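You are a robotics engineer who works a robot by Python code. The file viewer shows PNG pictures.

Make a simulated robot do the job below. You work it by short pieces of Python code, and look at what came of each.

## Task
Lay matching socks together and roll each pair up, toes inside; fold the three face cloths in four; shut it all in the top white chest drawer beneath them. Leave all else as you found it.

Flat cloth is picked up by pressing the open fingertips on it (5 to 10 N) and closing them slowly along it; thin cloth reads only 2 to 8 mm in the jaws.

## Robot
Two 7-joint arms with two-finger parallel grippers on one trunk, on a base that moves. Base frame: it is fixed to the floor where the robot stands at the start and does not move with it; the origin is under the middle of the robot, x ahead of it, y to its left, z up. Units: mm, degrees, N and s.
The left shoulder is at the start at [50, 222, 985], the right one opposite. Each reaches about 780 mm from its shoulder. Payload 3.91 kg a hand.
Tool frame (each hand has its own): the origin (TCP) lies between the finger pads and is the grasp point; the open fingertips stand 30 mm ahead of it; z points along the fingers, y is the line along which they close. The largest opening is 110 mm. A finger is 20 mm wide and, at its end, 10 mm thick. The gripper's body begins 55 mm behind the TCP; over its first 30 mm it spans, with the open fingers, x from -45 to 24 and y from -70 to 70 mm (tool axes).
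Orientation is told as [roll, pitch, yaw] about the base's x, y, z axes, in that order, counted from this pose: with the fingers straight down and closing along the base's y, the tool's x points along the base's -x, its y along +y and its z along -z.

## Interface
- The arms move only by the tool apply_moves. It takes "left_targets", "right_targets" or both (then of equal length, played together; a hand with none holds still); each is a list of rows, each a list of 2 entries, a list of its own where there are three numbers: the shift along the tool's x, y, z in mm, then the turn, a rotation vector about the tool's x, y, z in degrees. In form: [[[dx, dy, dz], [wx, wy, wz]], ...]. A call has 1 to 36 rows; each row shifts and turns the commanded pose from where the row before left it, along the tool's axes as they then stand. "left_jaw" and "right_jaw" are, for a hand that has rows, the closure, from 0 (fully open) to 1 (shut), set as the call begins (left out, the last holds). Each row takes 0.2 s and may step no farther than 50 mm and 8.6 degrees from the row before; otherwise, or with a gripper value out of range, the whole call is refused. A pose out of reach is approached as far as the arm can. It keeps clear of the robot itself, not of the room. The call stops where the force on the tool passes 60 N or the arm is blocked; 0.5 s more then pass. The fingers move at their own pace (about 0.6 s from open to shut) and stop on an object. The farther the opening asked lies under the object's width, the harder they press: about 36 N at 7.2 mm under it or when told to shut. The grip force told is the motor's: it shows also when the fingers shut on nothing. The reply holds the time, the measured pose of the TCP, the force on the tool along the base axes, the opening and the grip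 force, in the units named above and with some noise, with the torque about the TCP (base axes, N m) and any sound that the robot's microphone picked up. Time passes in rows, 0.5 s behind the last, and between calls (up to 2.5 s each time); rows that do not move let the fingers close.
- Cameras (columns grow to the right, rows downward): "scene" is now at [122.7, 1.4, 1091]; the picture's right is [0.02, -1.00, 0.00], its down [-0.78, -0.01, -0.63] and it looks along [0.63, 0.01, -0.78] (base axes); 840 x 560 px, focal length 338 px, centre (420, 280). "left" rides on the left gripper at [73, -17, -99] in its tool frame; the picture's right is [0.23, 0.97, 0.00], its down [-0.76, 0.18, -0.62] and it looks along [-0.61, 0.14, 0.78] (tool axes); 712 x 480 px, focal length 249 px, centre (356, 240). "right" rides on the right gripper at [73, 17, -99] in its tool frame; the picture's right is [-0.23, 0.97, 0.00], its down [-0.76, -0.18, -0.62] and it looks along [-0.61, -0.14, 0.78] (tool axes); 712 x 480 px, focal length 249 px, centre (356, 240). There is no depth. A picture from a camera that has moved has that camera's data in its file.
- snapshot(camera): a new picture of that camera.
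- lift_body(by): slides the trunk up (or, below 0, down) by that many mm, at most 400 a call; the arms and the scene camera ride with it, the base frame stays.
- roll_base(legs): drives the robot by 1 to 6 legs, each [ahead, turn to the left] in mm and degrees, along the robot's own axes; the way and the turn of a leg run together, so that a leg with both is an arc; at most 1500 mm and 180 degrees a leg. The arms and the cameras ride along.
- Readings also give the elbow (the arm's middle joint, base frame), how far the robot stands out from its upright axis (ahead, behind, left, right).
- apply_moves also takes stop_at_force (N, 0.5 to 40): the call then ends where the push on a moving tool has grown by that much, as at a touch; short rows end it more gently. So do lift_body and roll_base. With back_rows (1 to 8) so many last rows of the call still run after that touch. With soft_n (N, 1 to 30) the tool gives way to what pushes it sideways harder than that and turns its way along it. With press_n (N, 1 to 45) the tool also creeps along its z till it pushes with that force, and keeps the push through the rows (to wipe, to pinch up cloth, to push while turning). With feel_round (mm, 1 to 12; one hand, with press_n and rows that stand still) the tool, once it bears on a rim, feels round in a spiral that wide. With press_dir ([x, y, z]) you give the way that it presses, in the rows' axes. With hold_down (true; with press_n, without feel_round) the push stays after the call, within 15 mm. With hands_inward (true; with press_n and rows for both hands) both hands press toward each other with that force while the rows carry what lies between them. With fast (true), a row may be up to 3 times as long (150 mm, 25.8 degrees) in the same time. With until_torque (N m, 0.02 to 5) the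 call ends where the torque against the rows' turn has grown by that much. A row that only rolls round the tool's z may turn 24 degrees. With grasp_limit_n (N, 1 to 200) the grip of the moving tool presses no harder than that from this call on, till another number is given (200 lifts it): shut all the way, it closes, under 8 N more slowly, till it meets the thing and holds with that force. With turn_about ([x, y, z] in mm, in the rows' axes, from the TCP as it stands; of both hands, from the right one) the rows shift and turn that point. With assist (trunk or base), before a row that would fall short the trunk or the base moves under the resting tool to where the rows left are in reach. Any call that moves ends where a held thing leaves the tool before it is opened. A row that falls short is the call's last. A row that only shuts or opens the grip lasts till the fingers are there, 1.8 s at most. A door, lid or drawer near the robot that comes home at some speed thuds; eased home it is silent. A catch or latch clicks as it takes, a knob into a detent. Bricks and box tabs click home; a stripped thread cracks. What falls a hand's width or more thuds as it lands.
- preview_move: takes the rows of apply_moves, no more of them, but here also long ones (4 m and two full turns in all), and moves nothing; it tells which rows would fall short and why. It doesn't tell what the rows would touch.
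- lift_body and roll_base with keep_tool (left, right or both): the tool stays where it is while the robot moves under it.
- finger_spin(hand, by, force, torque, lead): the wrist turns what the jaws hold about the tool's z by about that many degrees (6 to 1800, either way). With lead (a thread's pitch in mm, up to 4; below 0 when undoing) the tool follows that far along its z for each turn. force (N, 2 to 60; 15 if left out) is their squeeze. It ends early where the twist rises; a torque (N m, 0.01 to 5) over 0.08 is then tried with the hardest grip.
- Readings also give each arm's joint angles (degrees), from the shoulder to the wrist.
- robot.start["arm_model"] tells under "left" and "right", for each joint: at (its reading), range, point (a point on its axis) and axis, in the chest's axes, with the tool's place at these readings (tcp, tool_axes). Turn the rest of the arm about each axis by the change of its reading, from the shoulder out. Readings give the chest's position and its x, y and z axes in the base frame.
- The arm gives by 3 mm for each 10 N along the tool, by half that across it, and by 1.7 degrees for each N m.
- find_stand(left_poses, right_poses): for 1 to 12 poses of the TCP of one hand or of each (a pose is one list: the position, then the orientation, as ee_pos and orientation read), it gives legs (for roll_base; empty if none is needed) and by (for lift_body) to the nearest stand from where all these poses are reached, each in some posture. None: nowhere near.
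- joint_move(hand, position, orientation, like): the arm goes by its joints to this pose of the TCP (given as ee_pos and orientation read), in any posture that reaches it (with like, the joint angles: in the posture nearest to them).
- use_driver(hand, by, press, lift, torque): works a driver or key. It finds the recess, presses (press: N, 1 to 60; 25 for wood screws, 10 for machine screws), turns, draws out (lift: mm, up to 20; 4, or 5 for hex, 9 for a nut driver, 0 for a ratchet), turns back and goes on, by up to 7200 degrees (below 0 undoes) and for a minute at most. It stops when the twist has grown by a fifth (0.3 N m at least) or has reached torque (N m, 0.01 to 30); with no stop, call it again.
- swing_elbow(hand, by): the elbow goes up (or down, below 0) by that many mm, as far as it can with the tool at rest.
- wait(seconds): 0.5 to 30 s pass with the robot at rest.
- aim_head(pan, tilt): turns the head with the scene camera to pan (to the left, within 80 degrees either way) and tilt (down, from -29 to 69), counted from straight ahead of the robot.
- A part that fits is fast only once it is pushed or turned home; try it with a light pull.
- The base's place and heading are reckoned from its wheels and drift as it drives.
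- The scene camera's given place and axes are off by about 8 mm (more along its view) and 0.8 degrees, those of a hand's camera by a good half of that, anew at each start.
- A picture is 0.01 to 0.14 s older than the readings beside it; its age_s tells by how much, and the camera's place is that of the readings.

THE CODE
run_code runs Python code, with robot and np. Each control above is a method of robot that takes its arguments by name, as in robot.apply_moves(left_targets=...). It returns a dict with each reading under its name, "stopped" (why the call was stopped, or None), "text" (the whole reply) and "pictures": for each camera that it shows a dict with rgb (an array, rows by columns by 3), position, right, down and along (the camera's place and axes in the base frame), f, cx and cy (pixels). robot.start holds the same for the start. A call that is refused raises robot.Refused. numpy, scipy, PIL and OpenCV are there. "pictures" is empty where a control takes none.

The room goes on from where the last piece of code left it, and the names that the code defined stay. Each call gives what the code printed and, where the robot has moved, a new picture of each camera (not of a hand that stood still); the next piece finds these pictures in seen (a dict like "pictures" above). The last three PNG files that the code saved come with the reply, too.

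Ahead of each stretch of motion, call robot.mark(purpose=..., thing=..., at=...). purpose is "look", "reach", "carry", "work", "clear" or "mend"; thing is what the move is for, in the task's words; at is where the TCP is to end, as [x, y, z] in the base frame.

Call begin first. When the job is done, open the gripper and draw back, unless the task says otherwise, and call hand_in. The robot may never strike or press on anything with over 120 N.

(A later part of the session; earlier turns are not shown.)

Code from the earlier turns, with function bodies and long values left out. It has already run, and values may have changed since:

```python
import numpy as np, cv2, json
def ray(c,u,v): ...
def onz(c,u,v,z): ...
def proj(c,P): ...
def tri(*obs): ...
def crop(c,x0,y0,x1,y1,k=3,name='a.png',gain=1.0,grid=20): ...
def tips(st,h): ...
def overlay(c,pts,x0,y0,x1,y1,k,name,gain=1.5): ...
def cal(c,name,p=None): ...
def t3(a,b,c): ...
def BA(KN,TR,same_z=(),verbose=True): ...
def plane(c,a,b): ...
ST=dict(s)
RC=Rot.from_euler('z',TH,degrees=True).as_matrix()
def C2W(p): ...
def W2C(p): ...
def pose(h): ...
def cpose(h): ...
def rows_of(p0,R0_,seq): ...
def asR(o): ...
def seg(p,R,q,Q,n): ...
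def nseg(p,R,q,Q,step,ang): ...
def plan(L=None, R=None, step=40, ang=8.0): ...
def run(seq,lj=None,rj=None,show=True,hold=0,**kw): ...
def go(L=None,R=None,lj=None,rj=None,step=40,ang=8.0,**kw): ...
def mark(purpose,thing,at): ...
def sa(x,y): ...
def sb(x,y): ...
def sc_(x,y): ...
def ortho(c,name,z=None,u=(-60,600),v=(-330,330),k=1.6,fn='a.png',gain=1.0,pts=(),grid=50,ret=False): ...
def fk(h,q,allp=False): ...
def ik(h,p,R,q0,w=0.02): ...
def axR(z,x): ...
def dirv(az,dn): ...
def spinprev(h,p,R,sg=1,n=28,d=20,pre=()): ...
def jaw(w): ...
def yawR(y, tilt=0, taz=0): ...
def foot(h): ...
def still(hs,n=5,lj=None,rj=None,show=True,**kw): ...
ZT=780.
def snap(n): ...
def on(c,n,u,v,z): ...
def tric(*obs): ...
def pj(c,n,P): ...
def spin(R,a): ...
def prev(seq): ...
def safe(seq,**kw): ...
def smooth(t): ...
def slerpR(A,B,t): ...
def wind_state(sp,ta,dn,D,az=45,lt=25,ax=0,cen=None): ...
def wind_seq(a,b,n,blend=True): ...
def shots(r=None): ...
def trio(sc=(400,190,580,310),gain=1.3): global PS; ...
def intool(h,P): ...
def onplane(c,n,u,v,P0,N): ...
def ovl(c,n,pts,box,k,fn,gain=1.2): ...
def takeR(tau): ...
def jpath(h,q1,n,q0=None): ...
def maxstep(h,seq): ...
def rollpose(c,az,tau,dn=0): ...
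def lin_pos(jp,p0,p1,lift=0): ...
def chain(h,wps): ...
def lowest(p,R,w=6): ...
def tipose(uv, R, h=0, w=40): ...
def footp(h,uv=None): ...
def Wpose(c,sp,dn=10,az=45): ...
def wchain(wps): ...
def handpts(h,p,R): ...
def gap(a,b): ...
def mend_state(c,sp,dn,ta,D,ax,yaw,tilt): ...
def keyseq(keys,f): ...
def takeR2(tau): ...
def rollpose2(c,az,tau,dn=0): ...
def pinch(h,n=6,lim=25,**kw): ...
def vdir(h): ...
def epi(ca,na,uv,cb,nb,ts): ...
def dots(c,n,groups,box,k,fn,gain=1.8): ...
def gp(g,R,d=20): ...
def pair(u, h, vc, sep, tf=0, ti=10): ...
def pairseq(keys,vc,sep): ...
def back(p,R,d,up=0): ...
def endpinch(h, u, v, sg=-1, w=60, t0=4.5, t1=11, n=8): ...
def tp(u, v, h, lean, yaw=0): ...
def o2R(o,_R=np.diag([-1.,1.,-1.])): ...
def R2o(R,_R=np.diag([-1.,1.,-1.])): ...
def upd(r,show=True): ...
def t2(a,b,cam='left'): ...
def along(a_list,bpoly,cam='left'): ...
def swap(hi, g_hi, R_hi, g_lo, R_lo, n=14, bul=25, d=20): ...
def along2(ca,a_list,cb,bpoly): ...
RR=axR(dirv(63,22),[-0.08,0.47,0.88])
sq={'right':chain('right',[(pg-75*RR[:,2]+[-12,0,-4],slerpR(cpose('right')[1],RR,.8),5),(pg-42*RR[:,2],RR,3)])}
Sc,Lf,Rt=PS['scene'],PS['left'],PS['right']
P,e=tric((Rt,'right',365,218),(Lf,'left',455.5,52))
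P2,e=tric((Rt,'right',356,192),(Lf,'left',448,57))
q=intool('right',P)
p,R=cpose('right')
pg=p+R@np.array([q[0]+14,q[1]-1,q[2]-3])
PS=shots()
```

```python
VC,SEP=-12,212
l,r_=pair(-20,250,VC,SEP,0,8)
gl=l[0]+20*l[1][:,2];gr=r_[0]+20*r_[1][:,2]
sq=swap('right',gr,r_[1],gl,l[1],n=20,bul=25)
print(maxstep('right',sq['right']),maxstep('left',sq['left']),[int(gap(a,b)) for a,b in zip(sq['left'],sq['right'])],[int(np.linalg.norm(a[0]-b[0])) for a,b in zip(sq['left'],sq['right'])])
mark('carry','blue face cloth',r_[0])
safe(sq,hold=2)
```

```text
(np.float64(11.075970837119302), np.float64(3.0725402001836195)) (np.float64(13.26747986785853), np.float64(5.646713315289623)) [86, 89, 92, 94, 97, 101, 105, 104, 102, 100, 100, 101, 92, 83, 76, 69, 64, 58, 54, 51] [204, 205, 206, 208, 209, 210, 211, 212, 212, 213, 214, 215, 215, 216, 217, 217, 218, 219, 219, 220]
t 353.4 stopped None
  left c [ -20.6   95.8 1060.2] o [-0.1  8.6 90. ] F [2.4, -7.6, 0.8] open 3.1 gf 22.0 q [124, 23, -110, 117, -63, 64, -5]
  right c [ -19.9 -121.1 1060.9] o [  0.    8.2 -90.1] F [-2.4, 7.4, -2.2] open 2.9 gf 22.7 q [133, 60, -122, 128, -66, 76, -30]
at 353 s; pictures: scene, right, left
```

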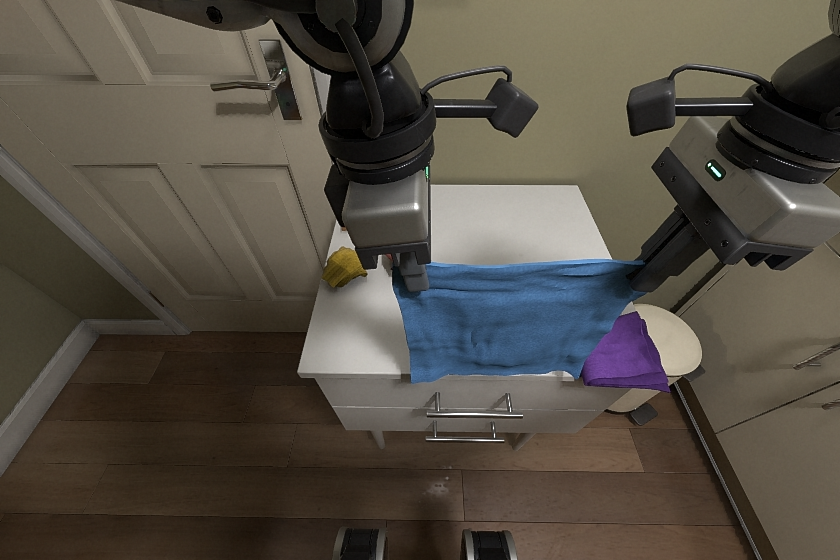

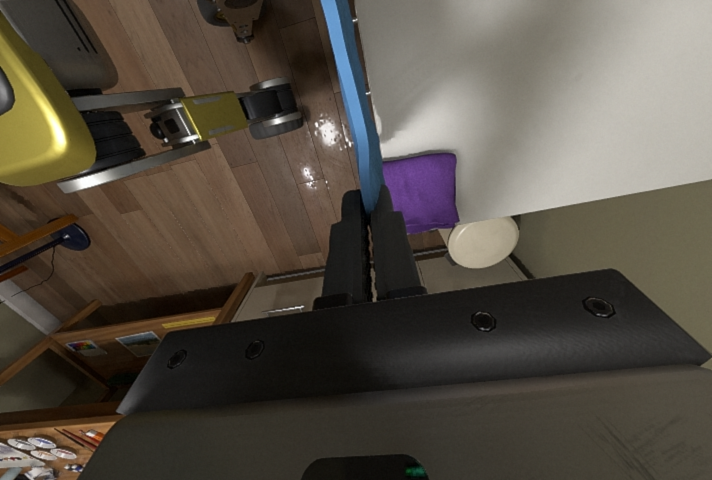

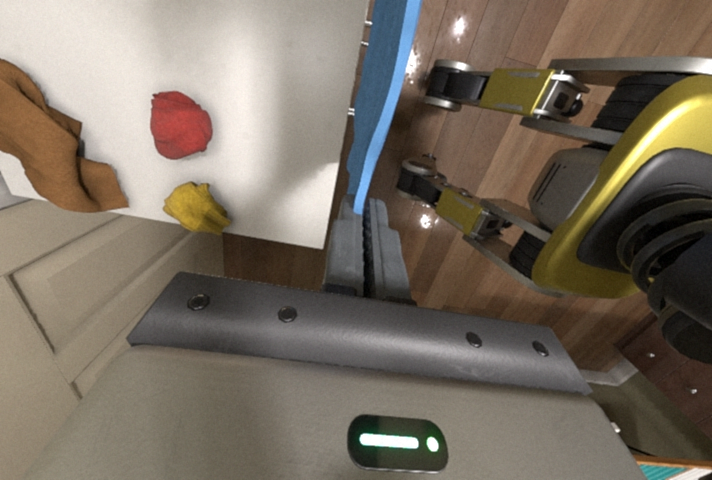

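```python
PS=shots();Sc=PS['scene']
crop(Sc,370,240,670,400,k=4,name='a.png',gain=1.4,grid=10)
def onu(c,n,x,y,u0):
    o,d=ray(cal(c,n),x,y);o=W2C(o);d=RC.T@d;return o+d*(u0-o[0])/d[0]
for xy in[(411,382),(578,378),(495,377),(392,268),(645,262),(520,262)]: print(xy,onu(Sc,'scene',*xy,-20))
SEP=204
lay=[(-26,190,0,8,4),(40,150,0,8,5),(122,85,0,8,8),(172,54,10,9,6)]
fold=[(138,88,10,8,3),(96,100,18,6,3),(48,60,32,5,5),(-8,18,46,4,7)]
sq=pairseq(lay+fold,VC,SEP);print(prev(sq),prev(pairseq(lay,VC,SEP)))
```

```text
(411, 382) [-20.  105.4 785.7]
(578, 378) [ -20.  -138.5  808.6]
(495, 377) [-20.  -18.2 808.3]
(392, 268) [ -20.   115.2 1049. ]
(645, 262) [ -20.  -108.6 1059.6]
(520, 262) [ -20.     0.6 1058.4]
PREVIEW: right hand would fall short: row 33, 34, 35, 36 (row 33: joint 5 at its end (1 is at the shoulder); short by 22.0 mm and 4.0 degrees; another posture of the arm reaches the last pose; with assist the robot looks for a place from which the rows are in reach)
False True
at 356 s; pictures: scene, a.png
```

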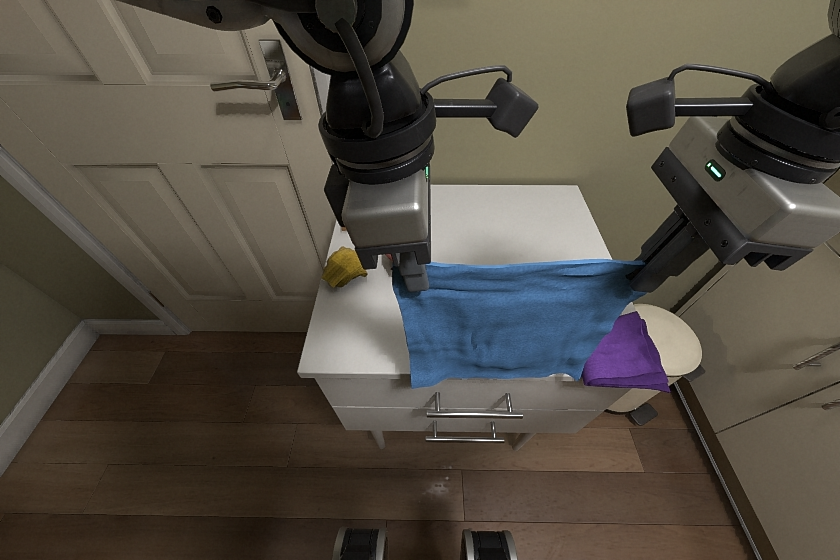

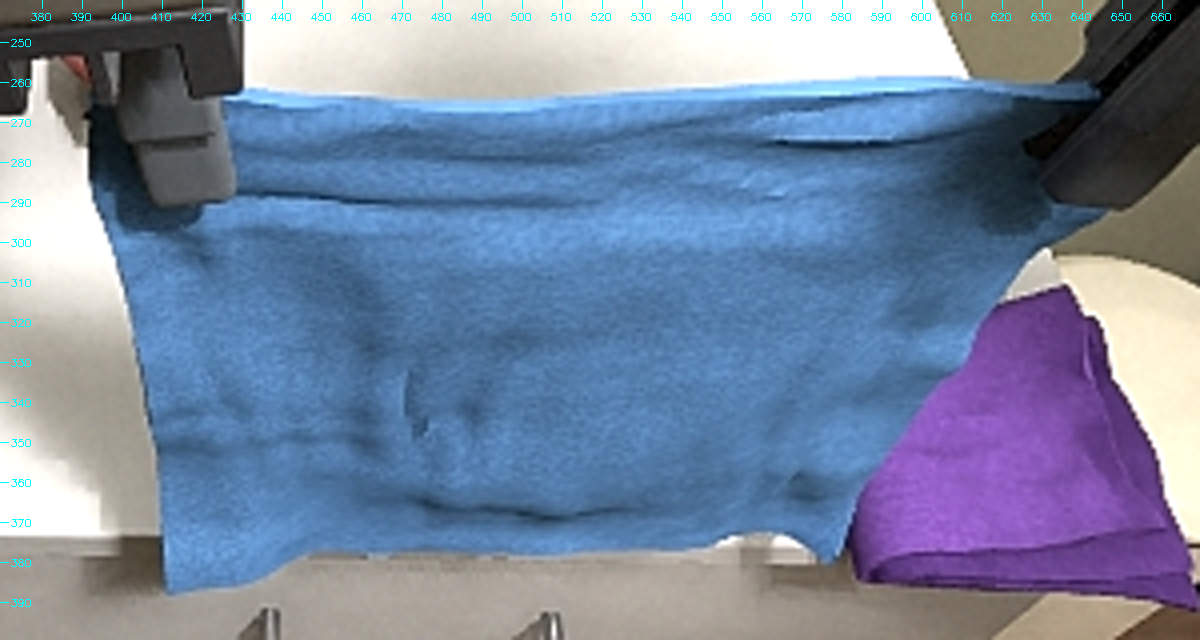

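```python
def pair2(u,h,vc,sep,tf=0,ti=10,dl=(0,0)):
    return [(p-d*R[:,2],R) for (p,R),d in zip(pair(u,h,vc,sep,tf,ti),dl)]
def pairseq2(keys,vc,sep,dl=(0,0)):
    Lw=[];Rw=[]
    for u,h,tf,ti,n in keys:
        l,r_=pair2(u,h,vc,sep,tf,ti,dl);Lw.append((*l,n));Rw.append((*r_,n))
    return {'left':chain('left',Lw),'right':chain('right',Rw)}
VC,SEP,DL=-7,205,(6,0)
for fold in [[(138,88,10,8,3),(96,100,18,6,3),(48,60,30,5,4),(-8,18,38,4,5)],
             [(138,88,20,8,3),(96,100,35,8,3),(48,60,45,8,4),(-8,18,52,8,5)],
             [(138,88,10,8,3),(96,100,18,8,3),(48,60,32,10,4),(-8,18,46,12,5)],
             [(138,88,25,8,3),(96,100,45,6,3),(48,60,55,5,4),(-8,20,56,4,5)]]:
    sq=pairseq2([(-26,190,0,8,3),(40,150,0,8,4),(122,85,0,8,6),(172,54,10,9,4)]+fold,VC,SEP,DL);print(len(sq['left']),prev(sq))
```

```text
PREVIEW: right hand would fall short: row 30, 31, 32 (row 30: joint 5 at its end (1 is at the shoulder); short by 7.0 mm and 1.0 degrees; another posture of the arm reaches the last pose; with assist the robot looks for a place from which the rows are in reach)
32 False
PREVIEW: right hand would fall short: row 26, 27, 28, 29, 30, 31, 32 (row 26: joint 5 at its end (1 is at the shoulder); short by 7.0 mm and 1.0 degrees; another posture of the arm reaches the last pose; with assist the robot looks for a place from which the rows are in reach)
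32 False
PREVIEW: right hand would fall short: row 30, 31 (row 30: joint 5 at its end (1 is at the shoulder); short by 7.0 mm and 2.0 degrees; another posture of the arm reaches the last pose; with assist the robot looks for a place from which the rows are in reach)
32 False
PREVIEW: right hand would fall short: row 24, 25, 26, 27, 28, 29, 30, 31, 32 (row 24: joint 5 at its end (1 is at the shoulder); short by 16.0 mm and 2.0 degrees; another posture of the arm reaches the last pose; with assist the robot looks for a place from which the rows are in reach)
32 False
at 356 s; pictures: scene
```

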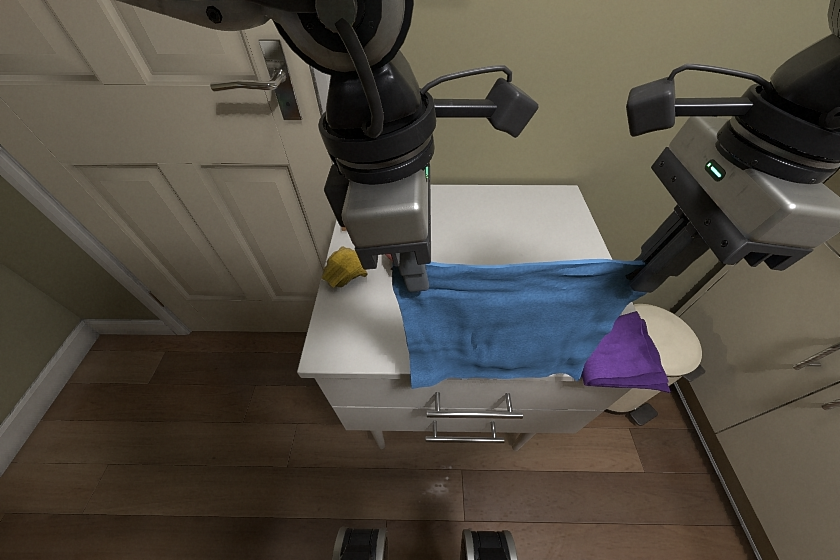

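```python
sq=pairseq2([(-26,190,0,8,4),(40,150,0,8,5),(122,85,0,8,8),(170,54,10,9,6)],VC,SEP,DL)
mark('work','blue face cloth',sq['right'][-1][0])
safe(sq)
PS=shots()
ortho(PS['scene'],'scene',u=(-80,260),v=(-200,160),k=3,fn='b.png',gain=1.3)
```

```text
t 361.0 stopped None
  left c [162.5 103.2 869.5] o [-10.1   8.7  88.1] F [-0.3, -5.5, -0.3] open 3.1 gf 22.2 q [96, 12, -123, 79, -83, 48, -26]
  right c [ 163.9 -113.   863.1] o [  9.8   8.9 -88.2] F [-1.4, 5.1, -0.4] open 2.9 gf 22.3 q [95, 38, -122, 87, -84, 48, -44]
at 361 s; pictures: scene, right, left, b.png
```

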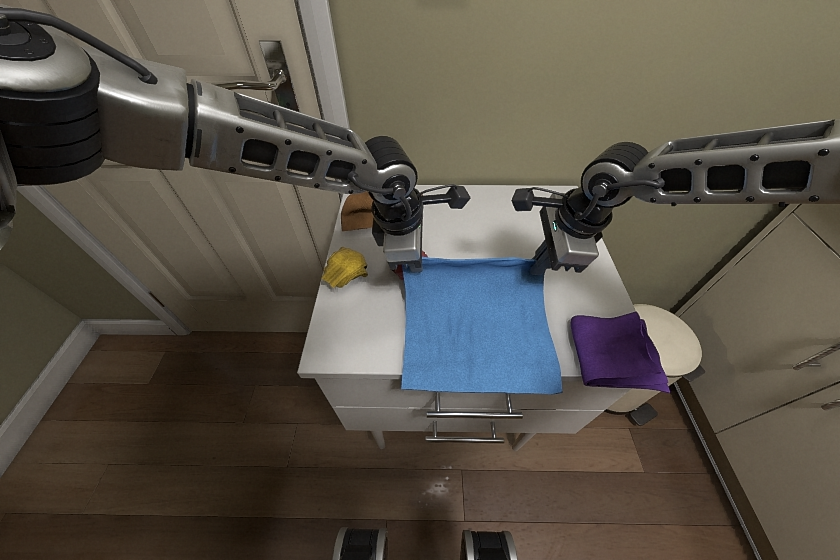

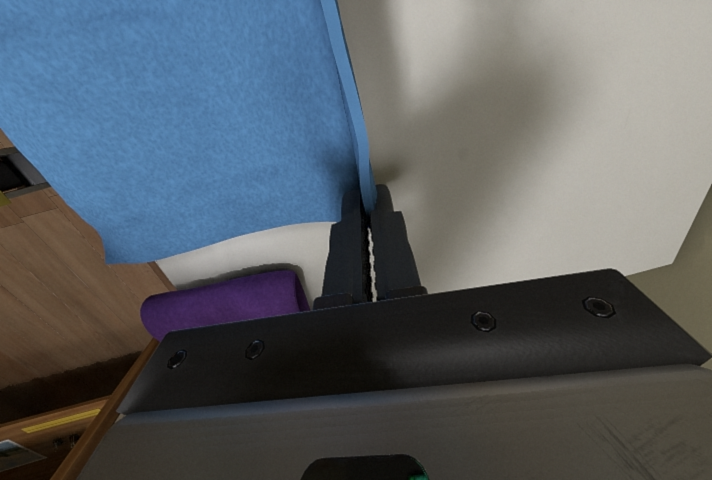

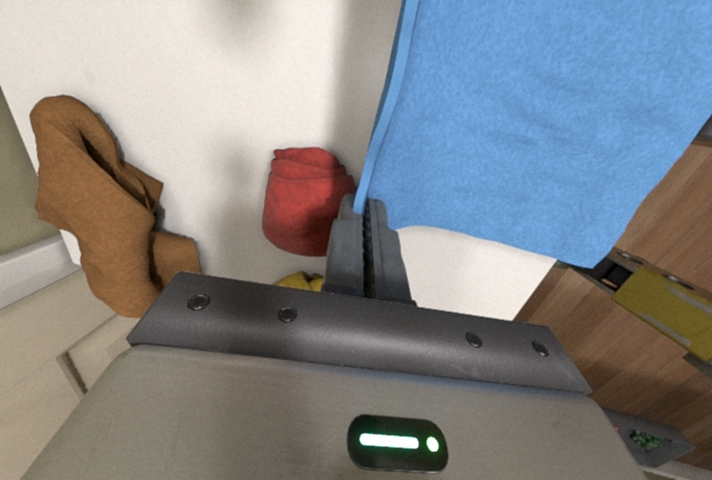

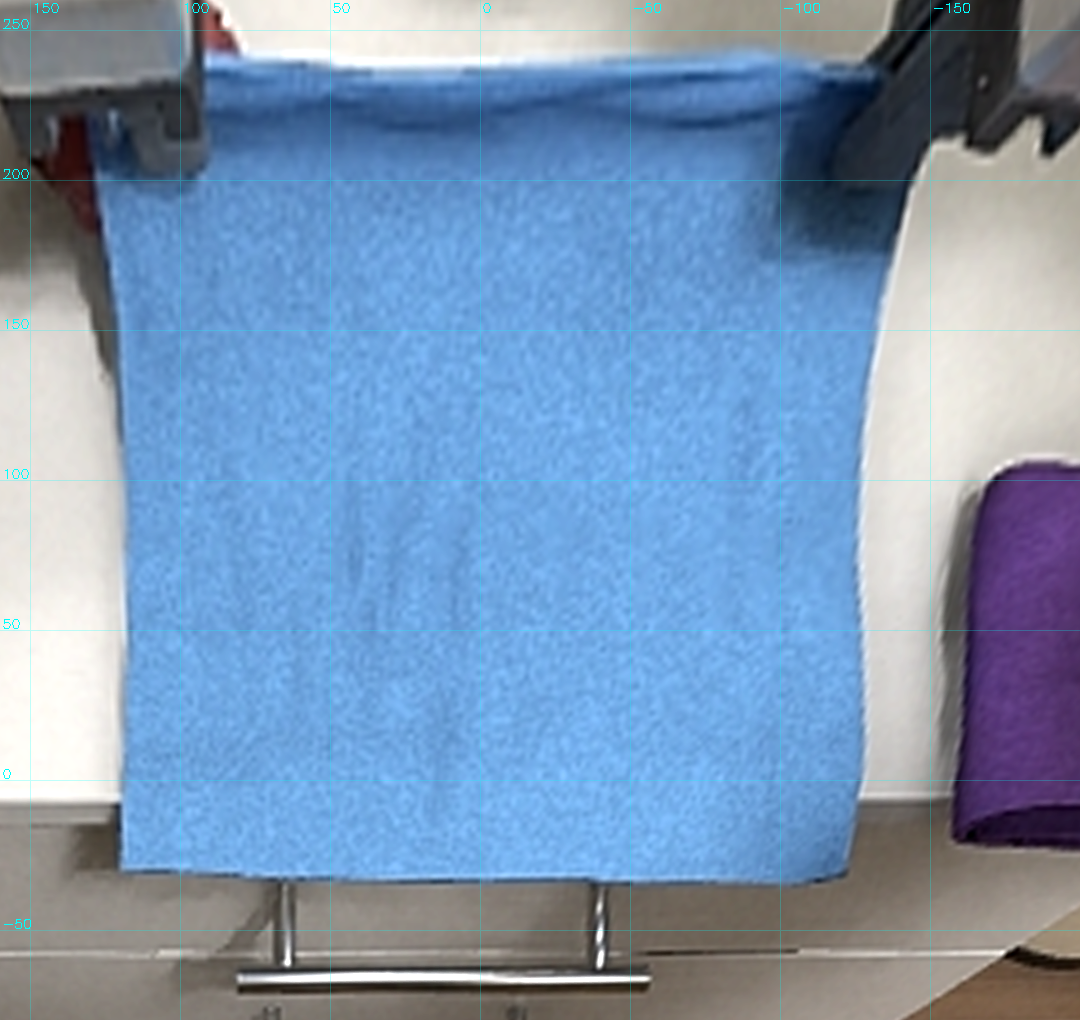

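```python
SEP=199
for fold in [[(136,88,10,8,3),(94,100,18,8,3),(44,60,32,8,5),(-12,18,46,8,6)],
             [(136,88,10,8,3),(94,100,15,8,3),(44,60,24,8,5),(-10,19,36,8,6)],
             [(136,88,10,8,3),(94,100,15,10,3),(44,60,24,12,5),(-10,19,44,14,6)]]:
    sq=pairseq2(fold,VC,SEP,DL);print(len(sq['left']),prev(sq))
print(ST['right_elbow'],W2C(np.array(ST['right_elbow'])),W2C(np.array(ST['left_elbow'])))
```

```text
PREVIEW: right hand would fall short: row 13, 14, 15, 16, 17 (row 13: joint 5 at its end (1 is at the shoulder); short by 6.0 mm and 1.0 degrees; another posture of the arm reaches the last pose; with assist the robot looks for a place from which the rows are in reach)
17 False
PREVIEW: right hand would fall short: row 16, 17 (row 16: joint 5 at its end (1 is at the shoulder); short by 11.0 mm and 2.0 degrees; another posture of the arm reaches the last pose; with assist the robot looks for a place from which the rows are in reach)
17 False
17 True
[485.0, -311.0, 1186.0] [ -56.9 -311.  1186. ] [  -6.2  345.9 1193. ]
at 361 s; pictures: scene
```

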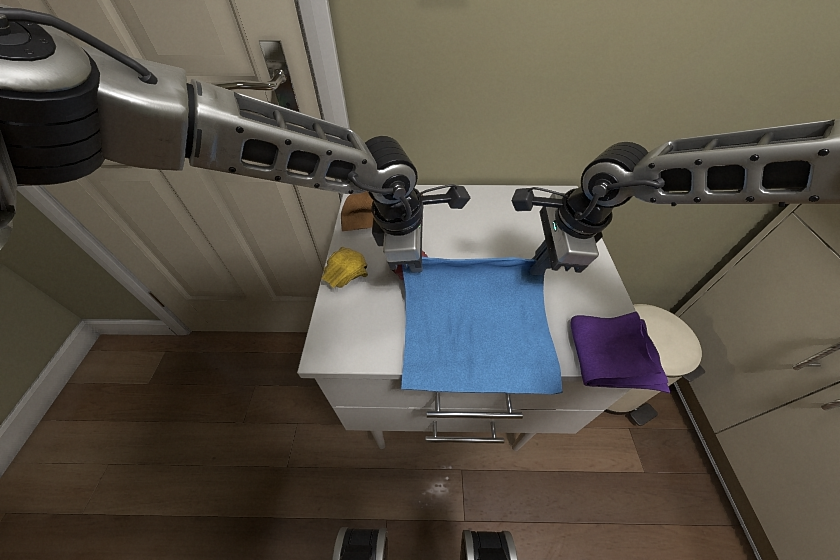

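```python
def pairseq3(keys,vc,dl=(0,0)):
    Lw=[];Rw=[]
    for u,h,tf,til,tir,sep,n in keys:
        l=pair2(u,h,vc,sep,tf,til,dl)[0];r_=pair2(u,h,vc,sep,tf,tir,dl)[1];Lw.append((*l,n));Rw.append((*r_,n))
    return {'left':chain('left',Lw),'right':chain('right',Rw)}
fold=[(136,88,10,8,8,200,3),(94,100,15,7,10,200,3),(44,60,24,6,12,199,5),(-9,19,44,5,14,198,6)]
out=[(-30,42,42,6,16,212,3),(-36,66,32,8,18,270,2)]
print(prev(pairseq3(fold+out,VC,DL)))
sq=pairseq3(fold,VC,DL)
mark('work','blue face cloth',sq['right'][-1][0])
safe(sq)
PS=shots()
ortho(PS['scene'],'scene',z=ZT+6,u=(-80,160),v=(-200,160),k=3,fn='b.png',gain=1.3)
```

```text
True
t 366.9 stopped None
  left c [-32.6  95.9 824.5] o [-44.1   3.1  86.8] F [2.6, -1.2, -0.5] open 3.1 gf 22.2 q [87, -4, -139, 122, -154, 87, 59]
  right c [ -28.6 -115.4  818.4] o [ 45.1   9.8 -80.3] F [0.6, 2.8, 1.3] open 2.9 gf 22.7 q [-32, 18, -4, 134, -163, 54, -81]
at 367 s; pictures: scene, right, left, b.png
```

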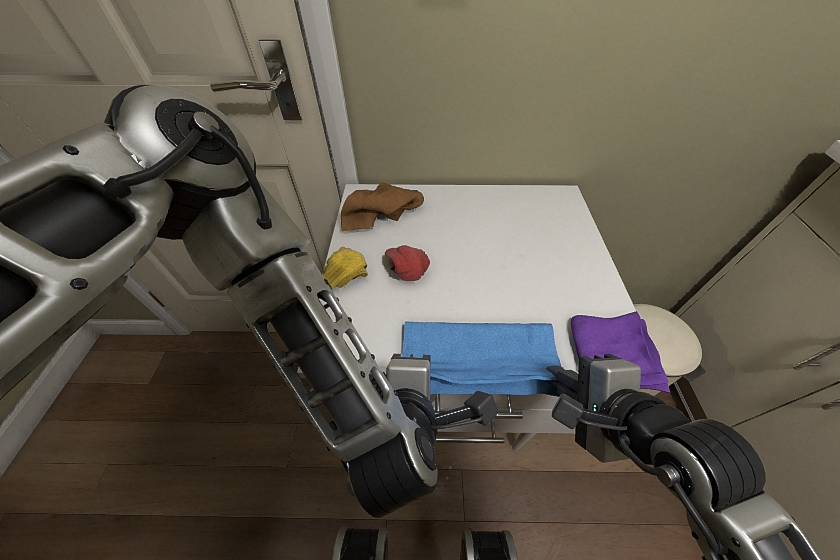

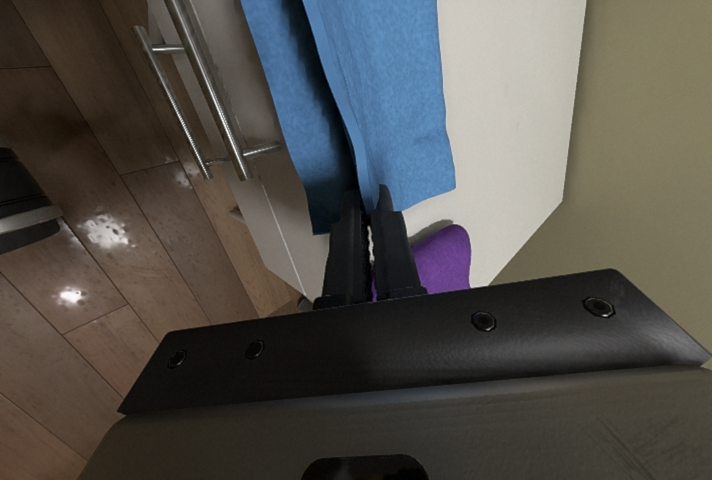

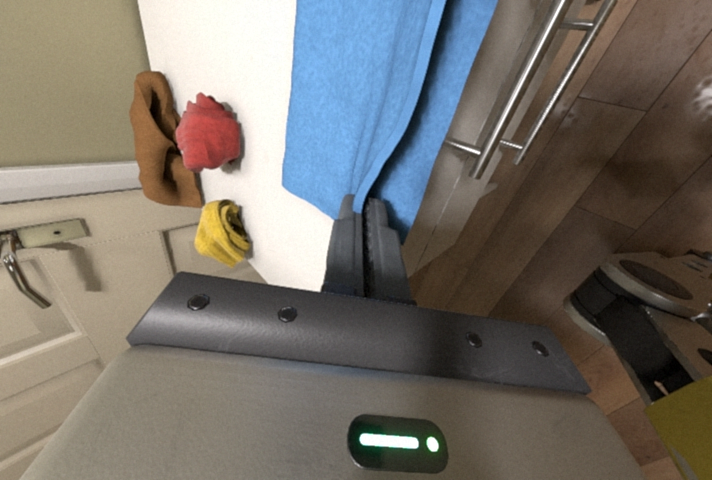

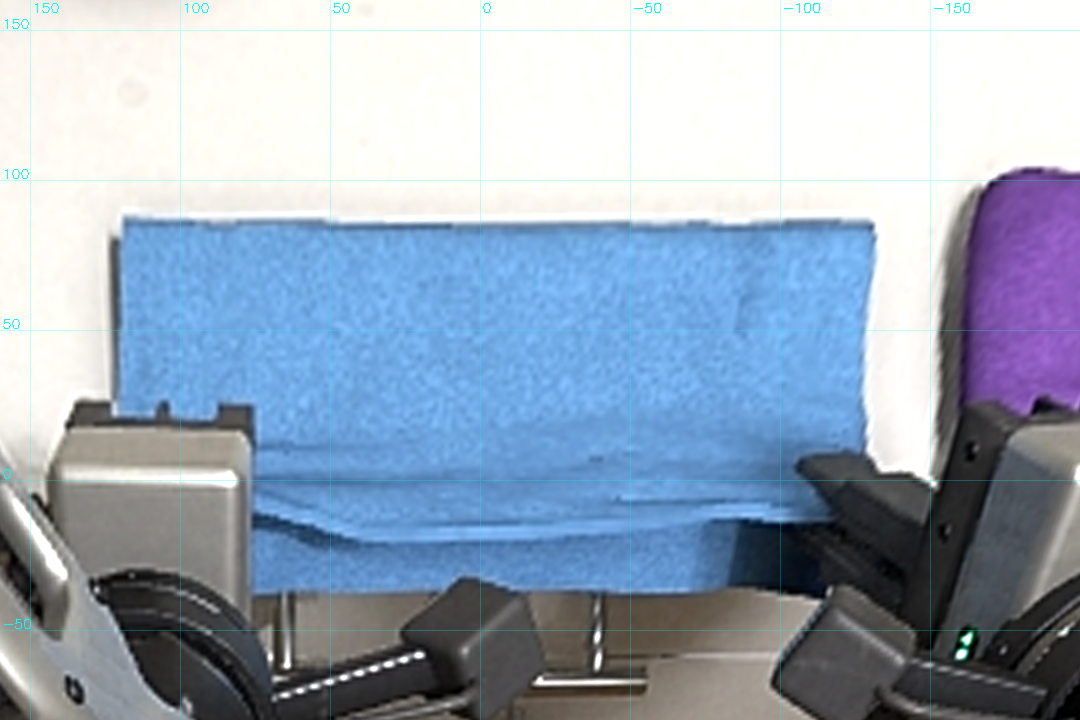

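```python
sq=pairseq3([(-10,21,44,5,14,198,2)]+out,VC,DL)
mark('clear','blue face cloth',sq['right'][-1][0])
safe(sq,lj=jaw(13),rj=jaw(13))
PS=shots()
ortho(PS['scene'],'scene',z=ZT+6,u=(-80,160),v=(-200,160),k=3,fn='a.png',gain=1.3)
ims=[snap('scene')['rgb'].astype(float) for _ in range(4)]
c=dict(PS['scene']);c['rgb']=np.mean(ims,0).astype(np.uint8)
ortho(c,'scene',z=ZT+4,u=(280,520),v=(60,320),k=4,fn='b.png',gain=1.8,grid=20)
ortho(PS['left'],'left',z=ZT+4,u=(280,520),v=(60,320),k=4,fn='c.png',gain=1.4,grid=20)
```

```text
t 369.0 stopped None
  left c [-55.1 133.5 876. ] o [-32.2   7.   86. ] F [1.8, -2.9, -0.1] open 13.2 gf 0.0 q [99, 10, -135, 138, -148, 75, 55]
  right c [ -51.2 -150.9  870.5] o [ 33.2  15.2 -80.2] F [-0.8, 2.8, 1.5] open 13.0 gf 0.0 q [-29, 31, 8, 142, -140, 74, -75]
at 370 s; pictures: scene, right, left, a.png, b.png, c.png
```

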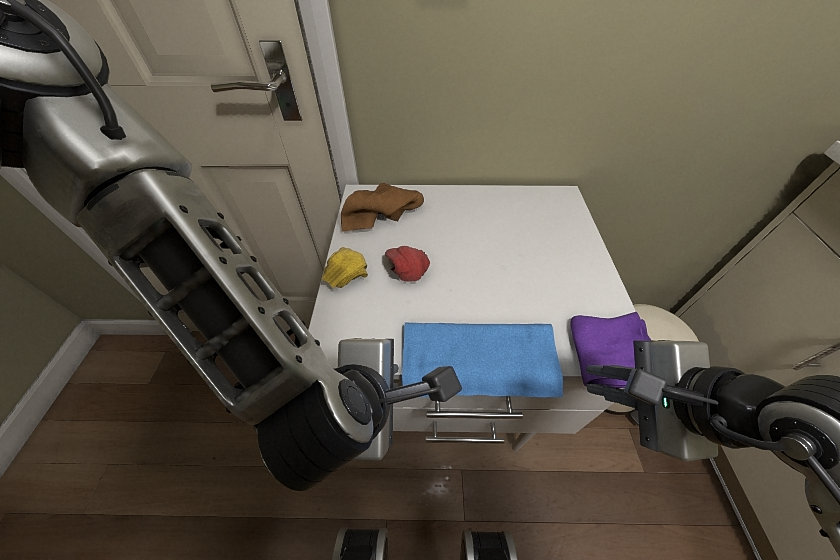

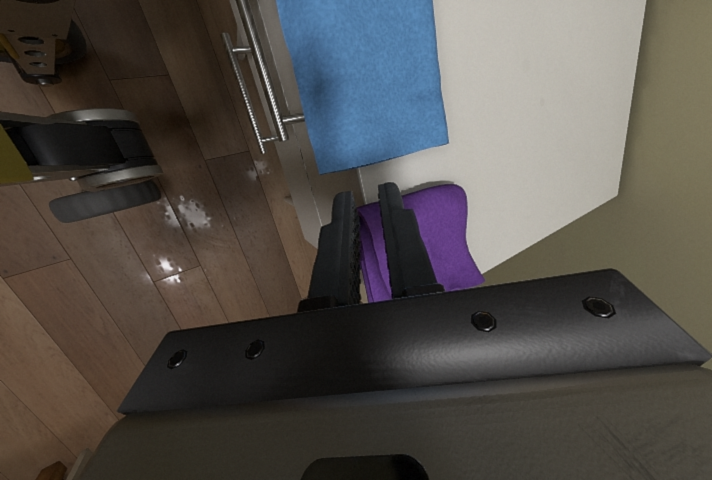

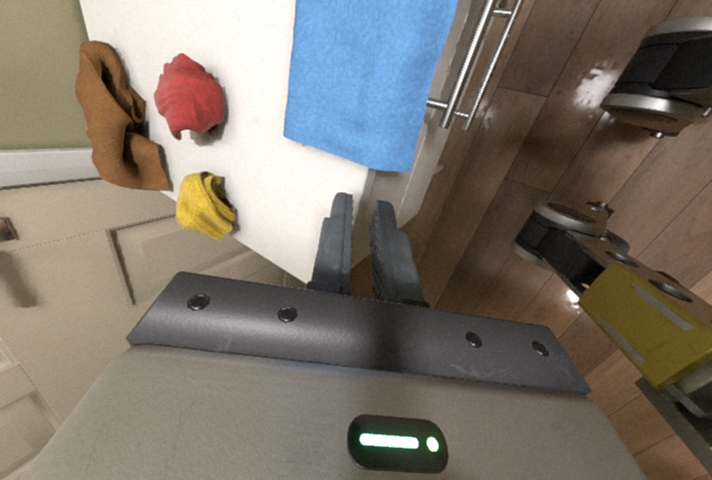

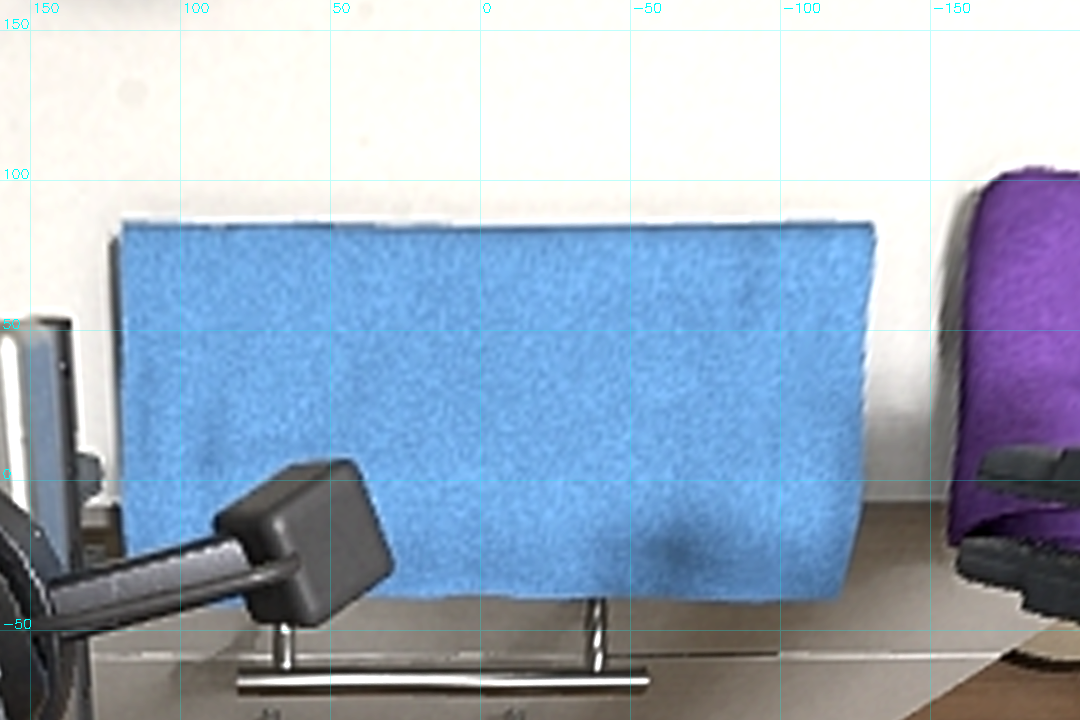

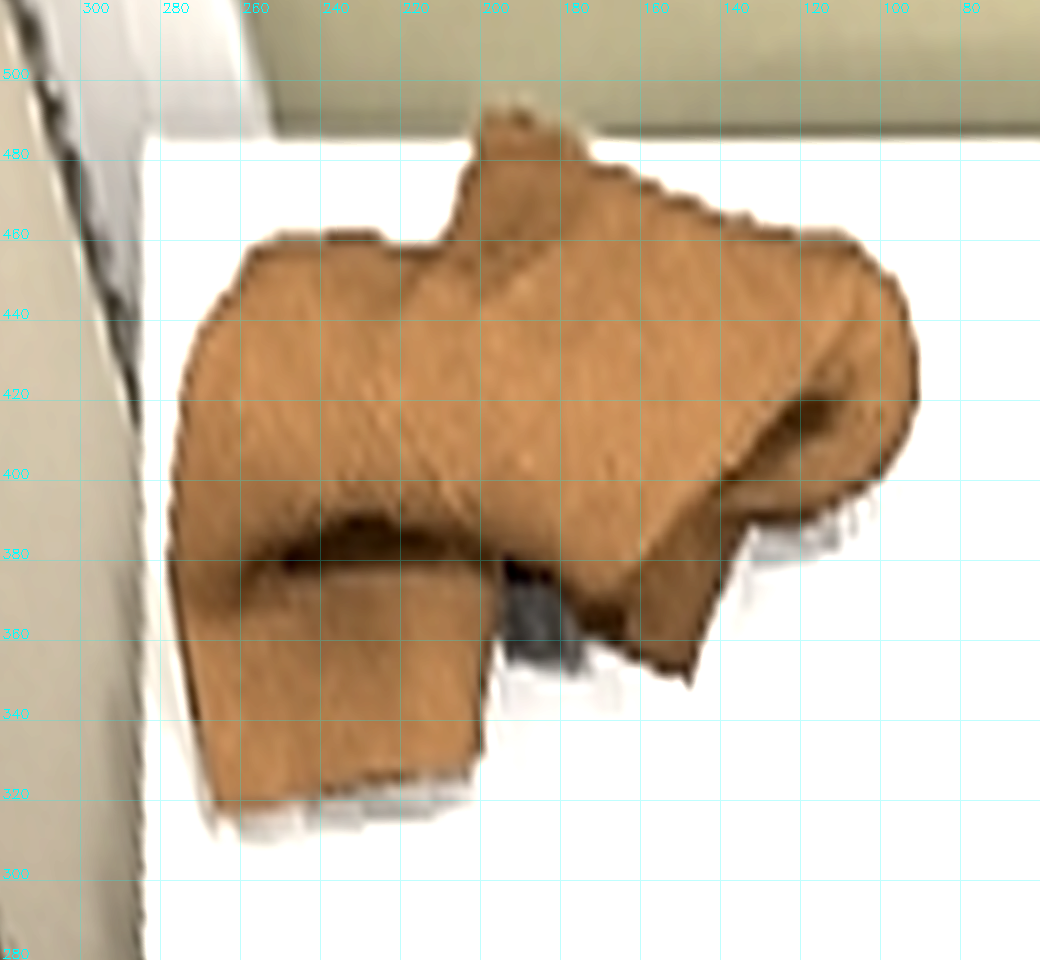

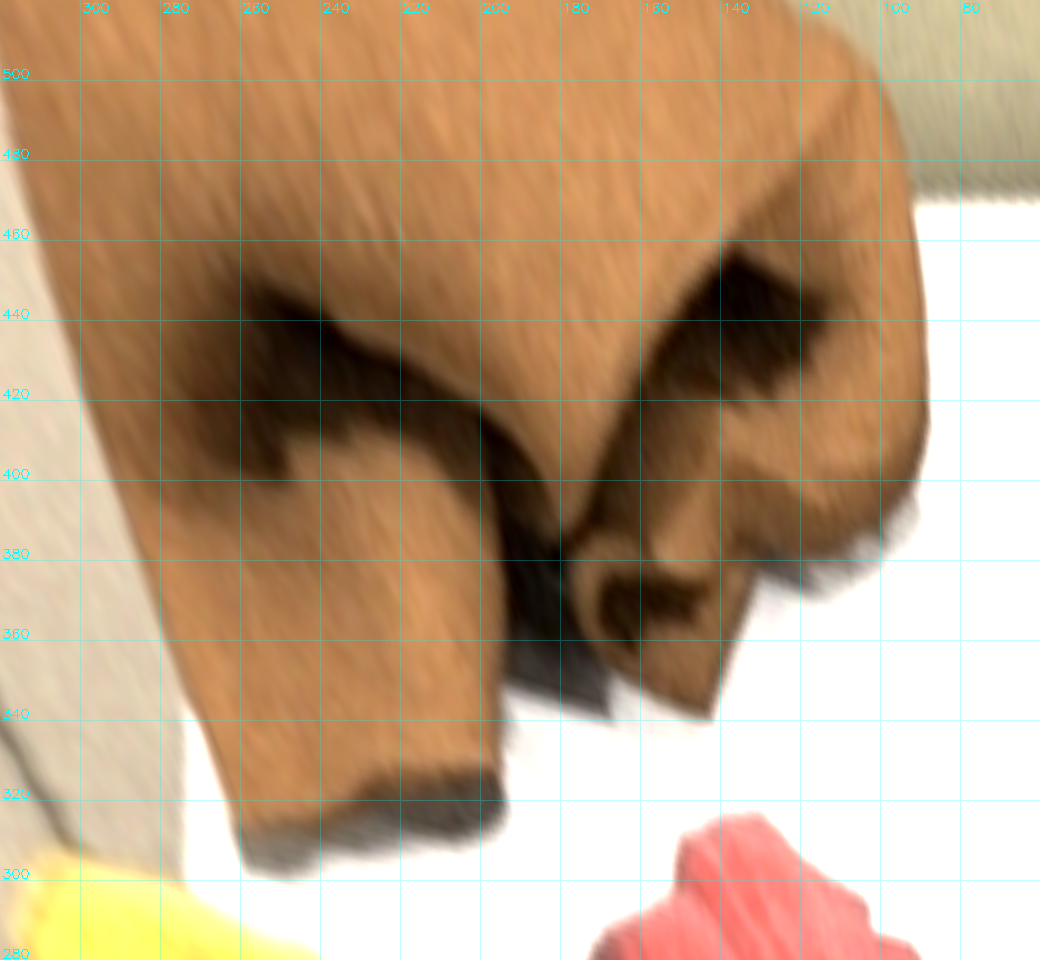

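```python
ortho(PS['left'],'left',z=ZT+5,u=(-60,140),v=(20,160),k=4,fn='a.png',gain=1.0,grid=20)
Rp=yawR(0,4.5,-90);pp,_=tipose((24,96),Rp,22,60)
Rb=yawR(182,30,-2);pb,_=tipose((340,235),Rb,0,80);pa=pb-30*Rb[:,2]+[0,0,15]
Lq=chain('left',[((90,215,925),yawR(125,28,0),8),((220,232,905),yawR(165,29,0),6),(pa,Rb,5)])
Rq=chain('right',[((5,-70,890),slerpR(cpose('right')[1],Rp,.55),9),(pp+[0,-25,18],Rp,8),(pp,Rp,2)])
seq={'left':Lq,'right':Rq}
def over(h,poses,u,v):
    P=np.concatenate([handpts(h,*a) for a in poses]);m=(P[:,0]>u[0])&(P[:,0]<u[1])&(P[:,1]>v[0])&(P[:,1]<v[1]);return P[m,2].min() if m.any() else None
print(maxstep('right',Rq),maxstep('left',Lq),min(gap(a,b) for a,b in zip(Lq,Rq)),min(lowest(*a,60) for a in Rq),over('left',Lq+[(pb,Rb)],(160,265),(60,290)))
print(prev({'left':Lq+[(pb,Rb)]}))
mark('reach','blue face cloth',pp)
safe(seq,lj=jaw(80),rj=jaw(60))
PS=shots()
ortho(PS['right'],'right',z=ZT+5,u=(-60,140),v=(-20,190),k=4,fn='b.png',gain=1.4,grid=20,pts=foot('right'))
```

```text
(np.float64(18.661680770340645), np.float64(5.667297303304581)) (np.float64(22.1039212207548), np.float64(6.66866438889256)) 87.44411551093445 801.8430818085443 836.2012927579598
True
t 374.0 stopped None
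  left c [311.2 236.  855.3] o [   2.    30.  -177.7] F [-0.7, -2.4, -0.1] open 80.2 gf 0.1 q [82, 18, -109, 53, -106, 44, 50]
  right c [ 24.9  98.2 834.9] o [-4.5 -0.3 -0.1] F [0.0, -0.5, 0.4] open 59.5 gf 0.2 q [56, 8, -80, 91, -125, 99, -102]
at 374 s; pictures: scene, right, left, a.png, b.png
```

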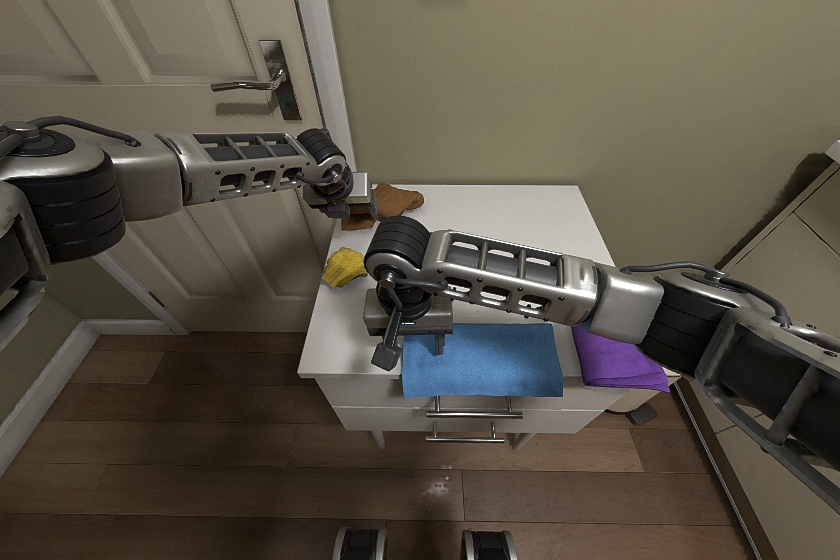

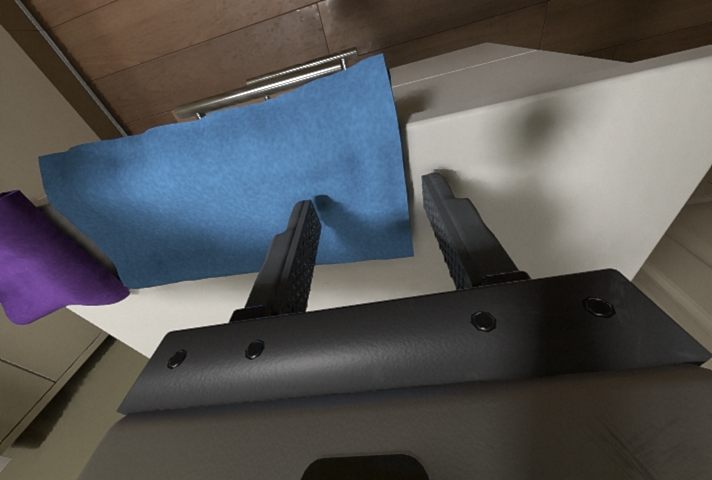

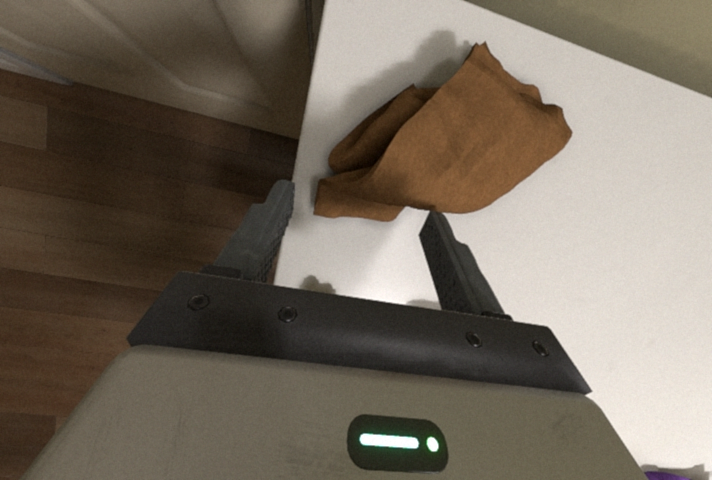

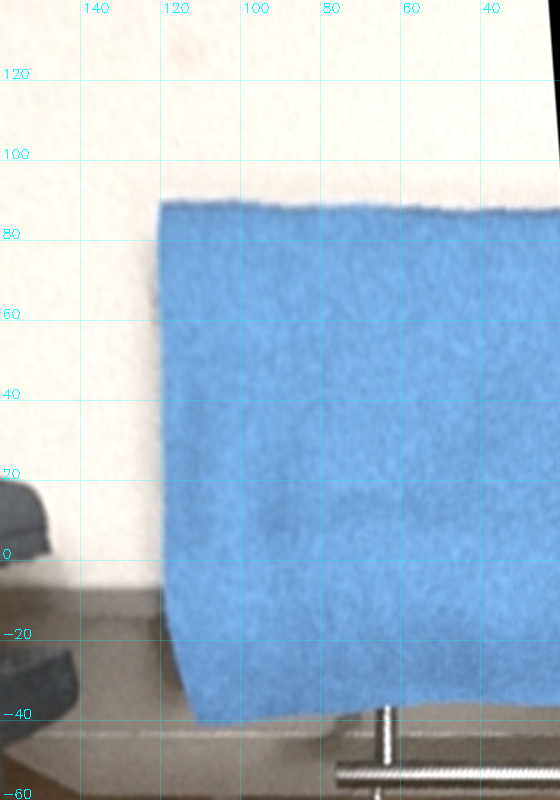

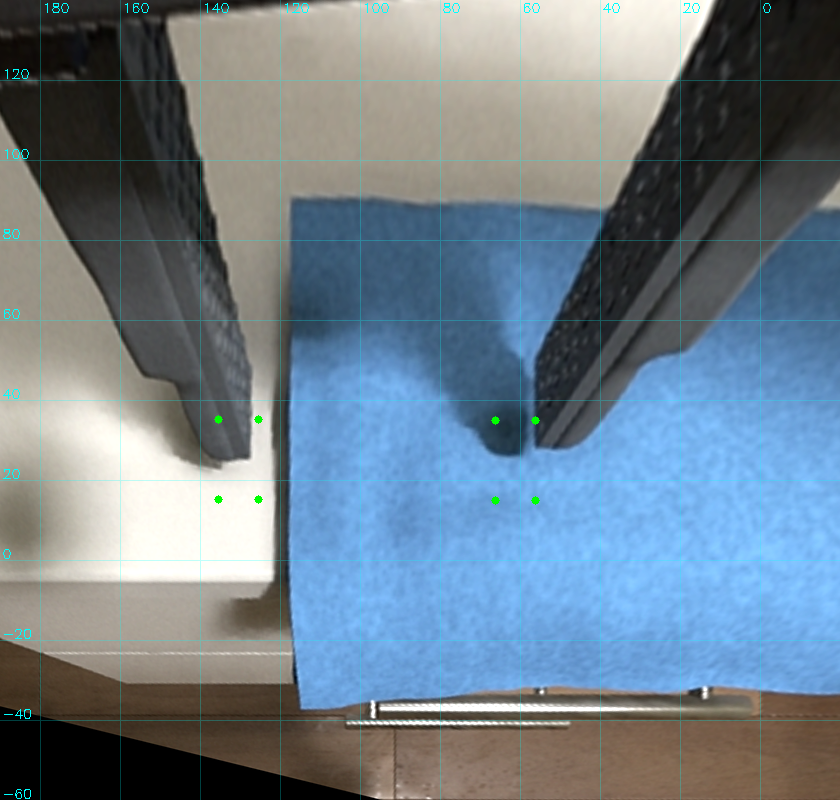

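```python
mark('reach','blue face cloth',tipose((25,97),Rp,0,60)[0])
r=endpinch('right',25,97)
assert 7<ST['right_opening']<14
keys=[(25,58,36,-11,3),(25,29,60,-5,2),(25,-6,66,6,2),(25,-42,52,18,2),(25,-76,26,29,4)]
sq={'right':chain('right',[(*tp(*k[:4]),k[4]) for k in keys])}
mark('work','blue face cloth',tp(*keys[-1][:4])[0])
safe(sq)
PS=shots()
crop(PS['scene'],450,290,650,420,k=6,name='a.png',gain=1.3)
ortho(PS['right'],'right',z=ZT+10,u=(-60,140),v=(-180,30),k=4,fn='b.png',gain=1.4,grid=20,pts=foot('right'))
```

```text
t 375.9 stopped None
  left c [310.3 236.1 855.1] o [   2.    30.1 -177.8] F [-0.2, -2.1, -0.2] open 80.2 gf 0.1 q [82, 18, -109, 53, -106, 44, 50]
  right c [ 24.7  99.1 813.2] o [-4.7  0.1 -0.2] F [0.5, 2.8, 7.2] open 59.8 gf 0.4 q [55, 8, -81, 88, -126, 96, -103]
t 377.6 stopped None
  left c [310.1 236.  855.3] o [   2.    30.1 -177.8] F [-0.2, -2.2, -0.3] open 80.2 gf 0.0 q [82, 18, -109, 53, -106, 44, 50]
  right c [ 24.9  79.8 813.8] o [-11.    0.   -0.3] F [-0.3, -0.7, 11.8] open 10.1 gf 25.3 q [56, 7, -83, 87, -126, 101, -102]
t 380.7 stopped None
  left c [310.6 236.  854.9] o [   2.    30.  -177.8] F [0.7, -1.6, -0.8] open 80.2 gf 0.1 q [82, 18, -109, 53, -106, 44, 50]
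  right c [ 25.6 -91.5 828. ] o [29.1  0.4  0.1] F [0.0, -0.1, 0.5] open 7.2 gf 29.5 q [42, 57, -66, 108, -96, 61, -140]
at 381 s; pictures: scene, right, a.png, b.png
```

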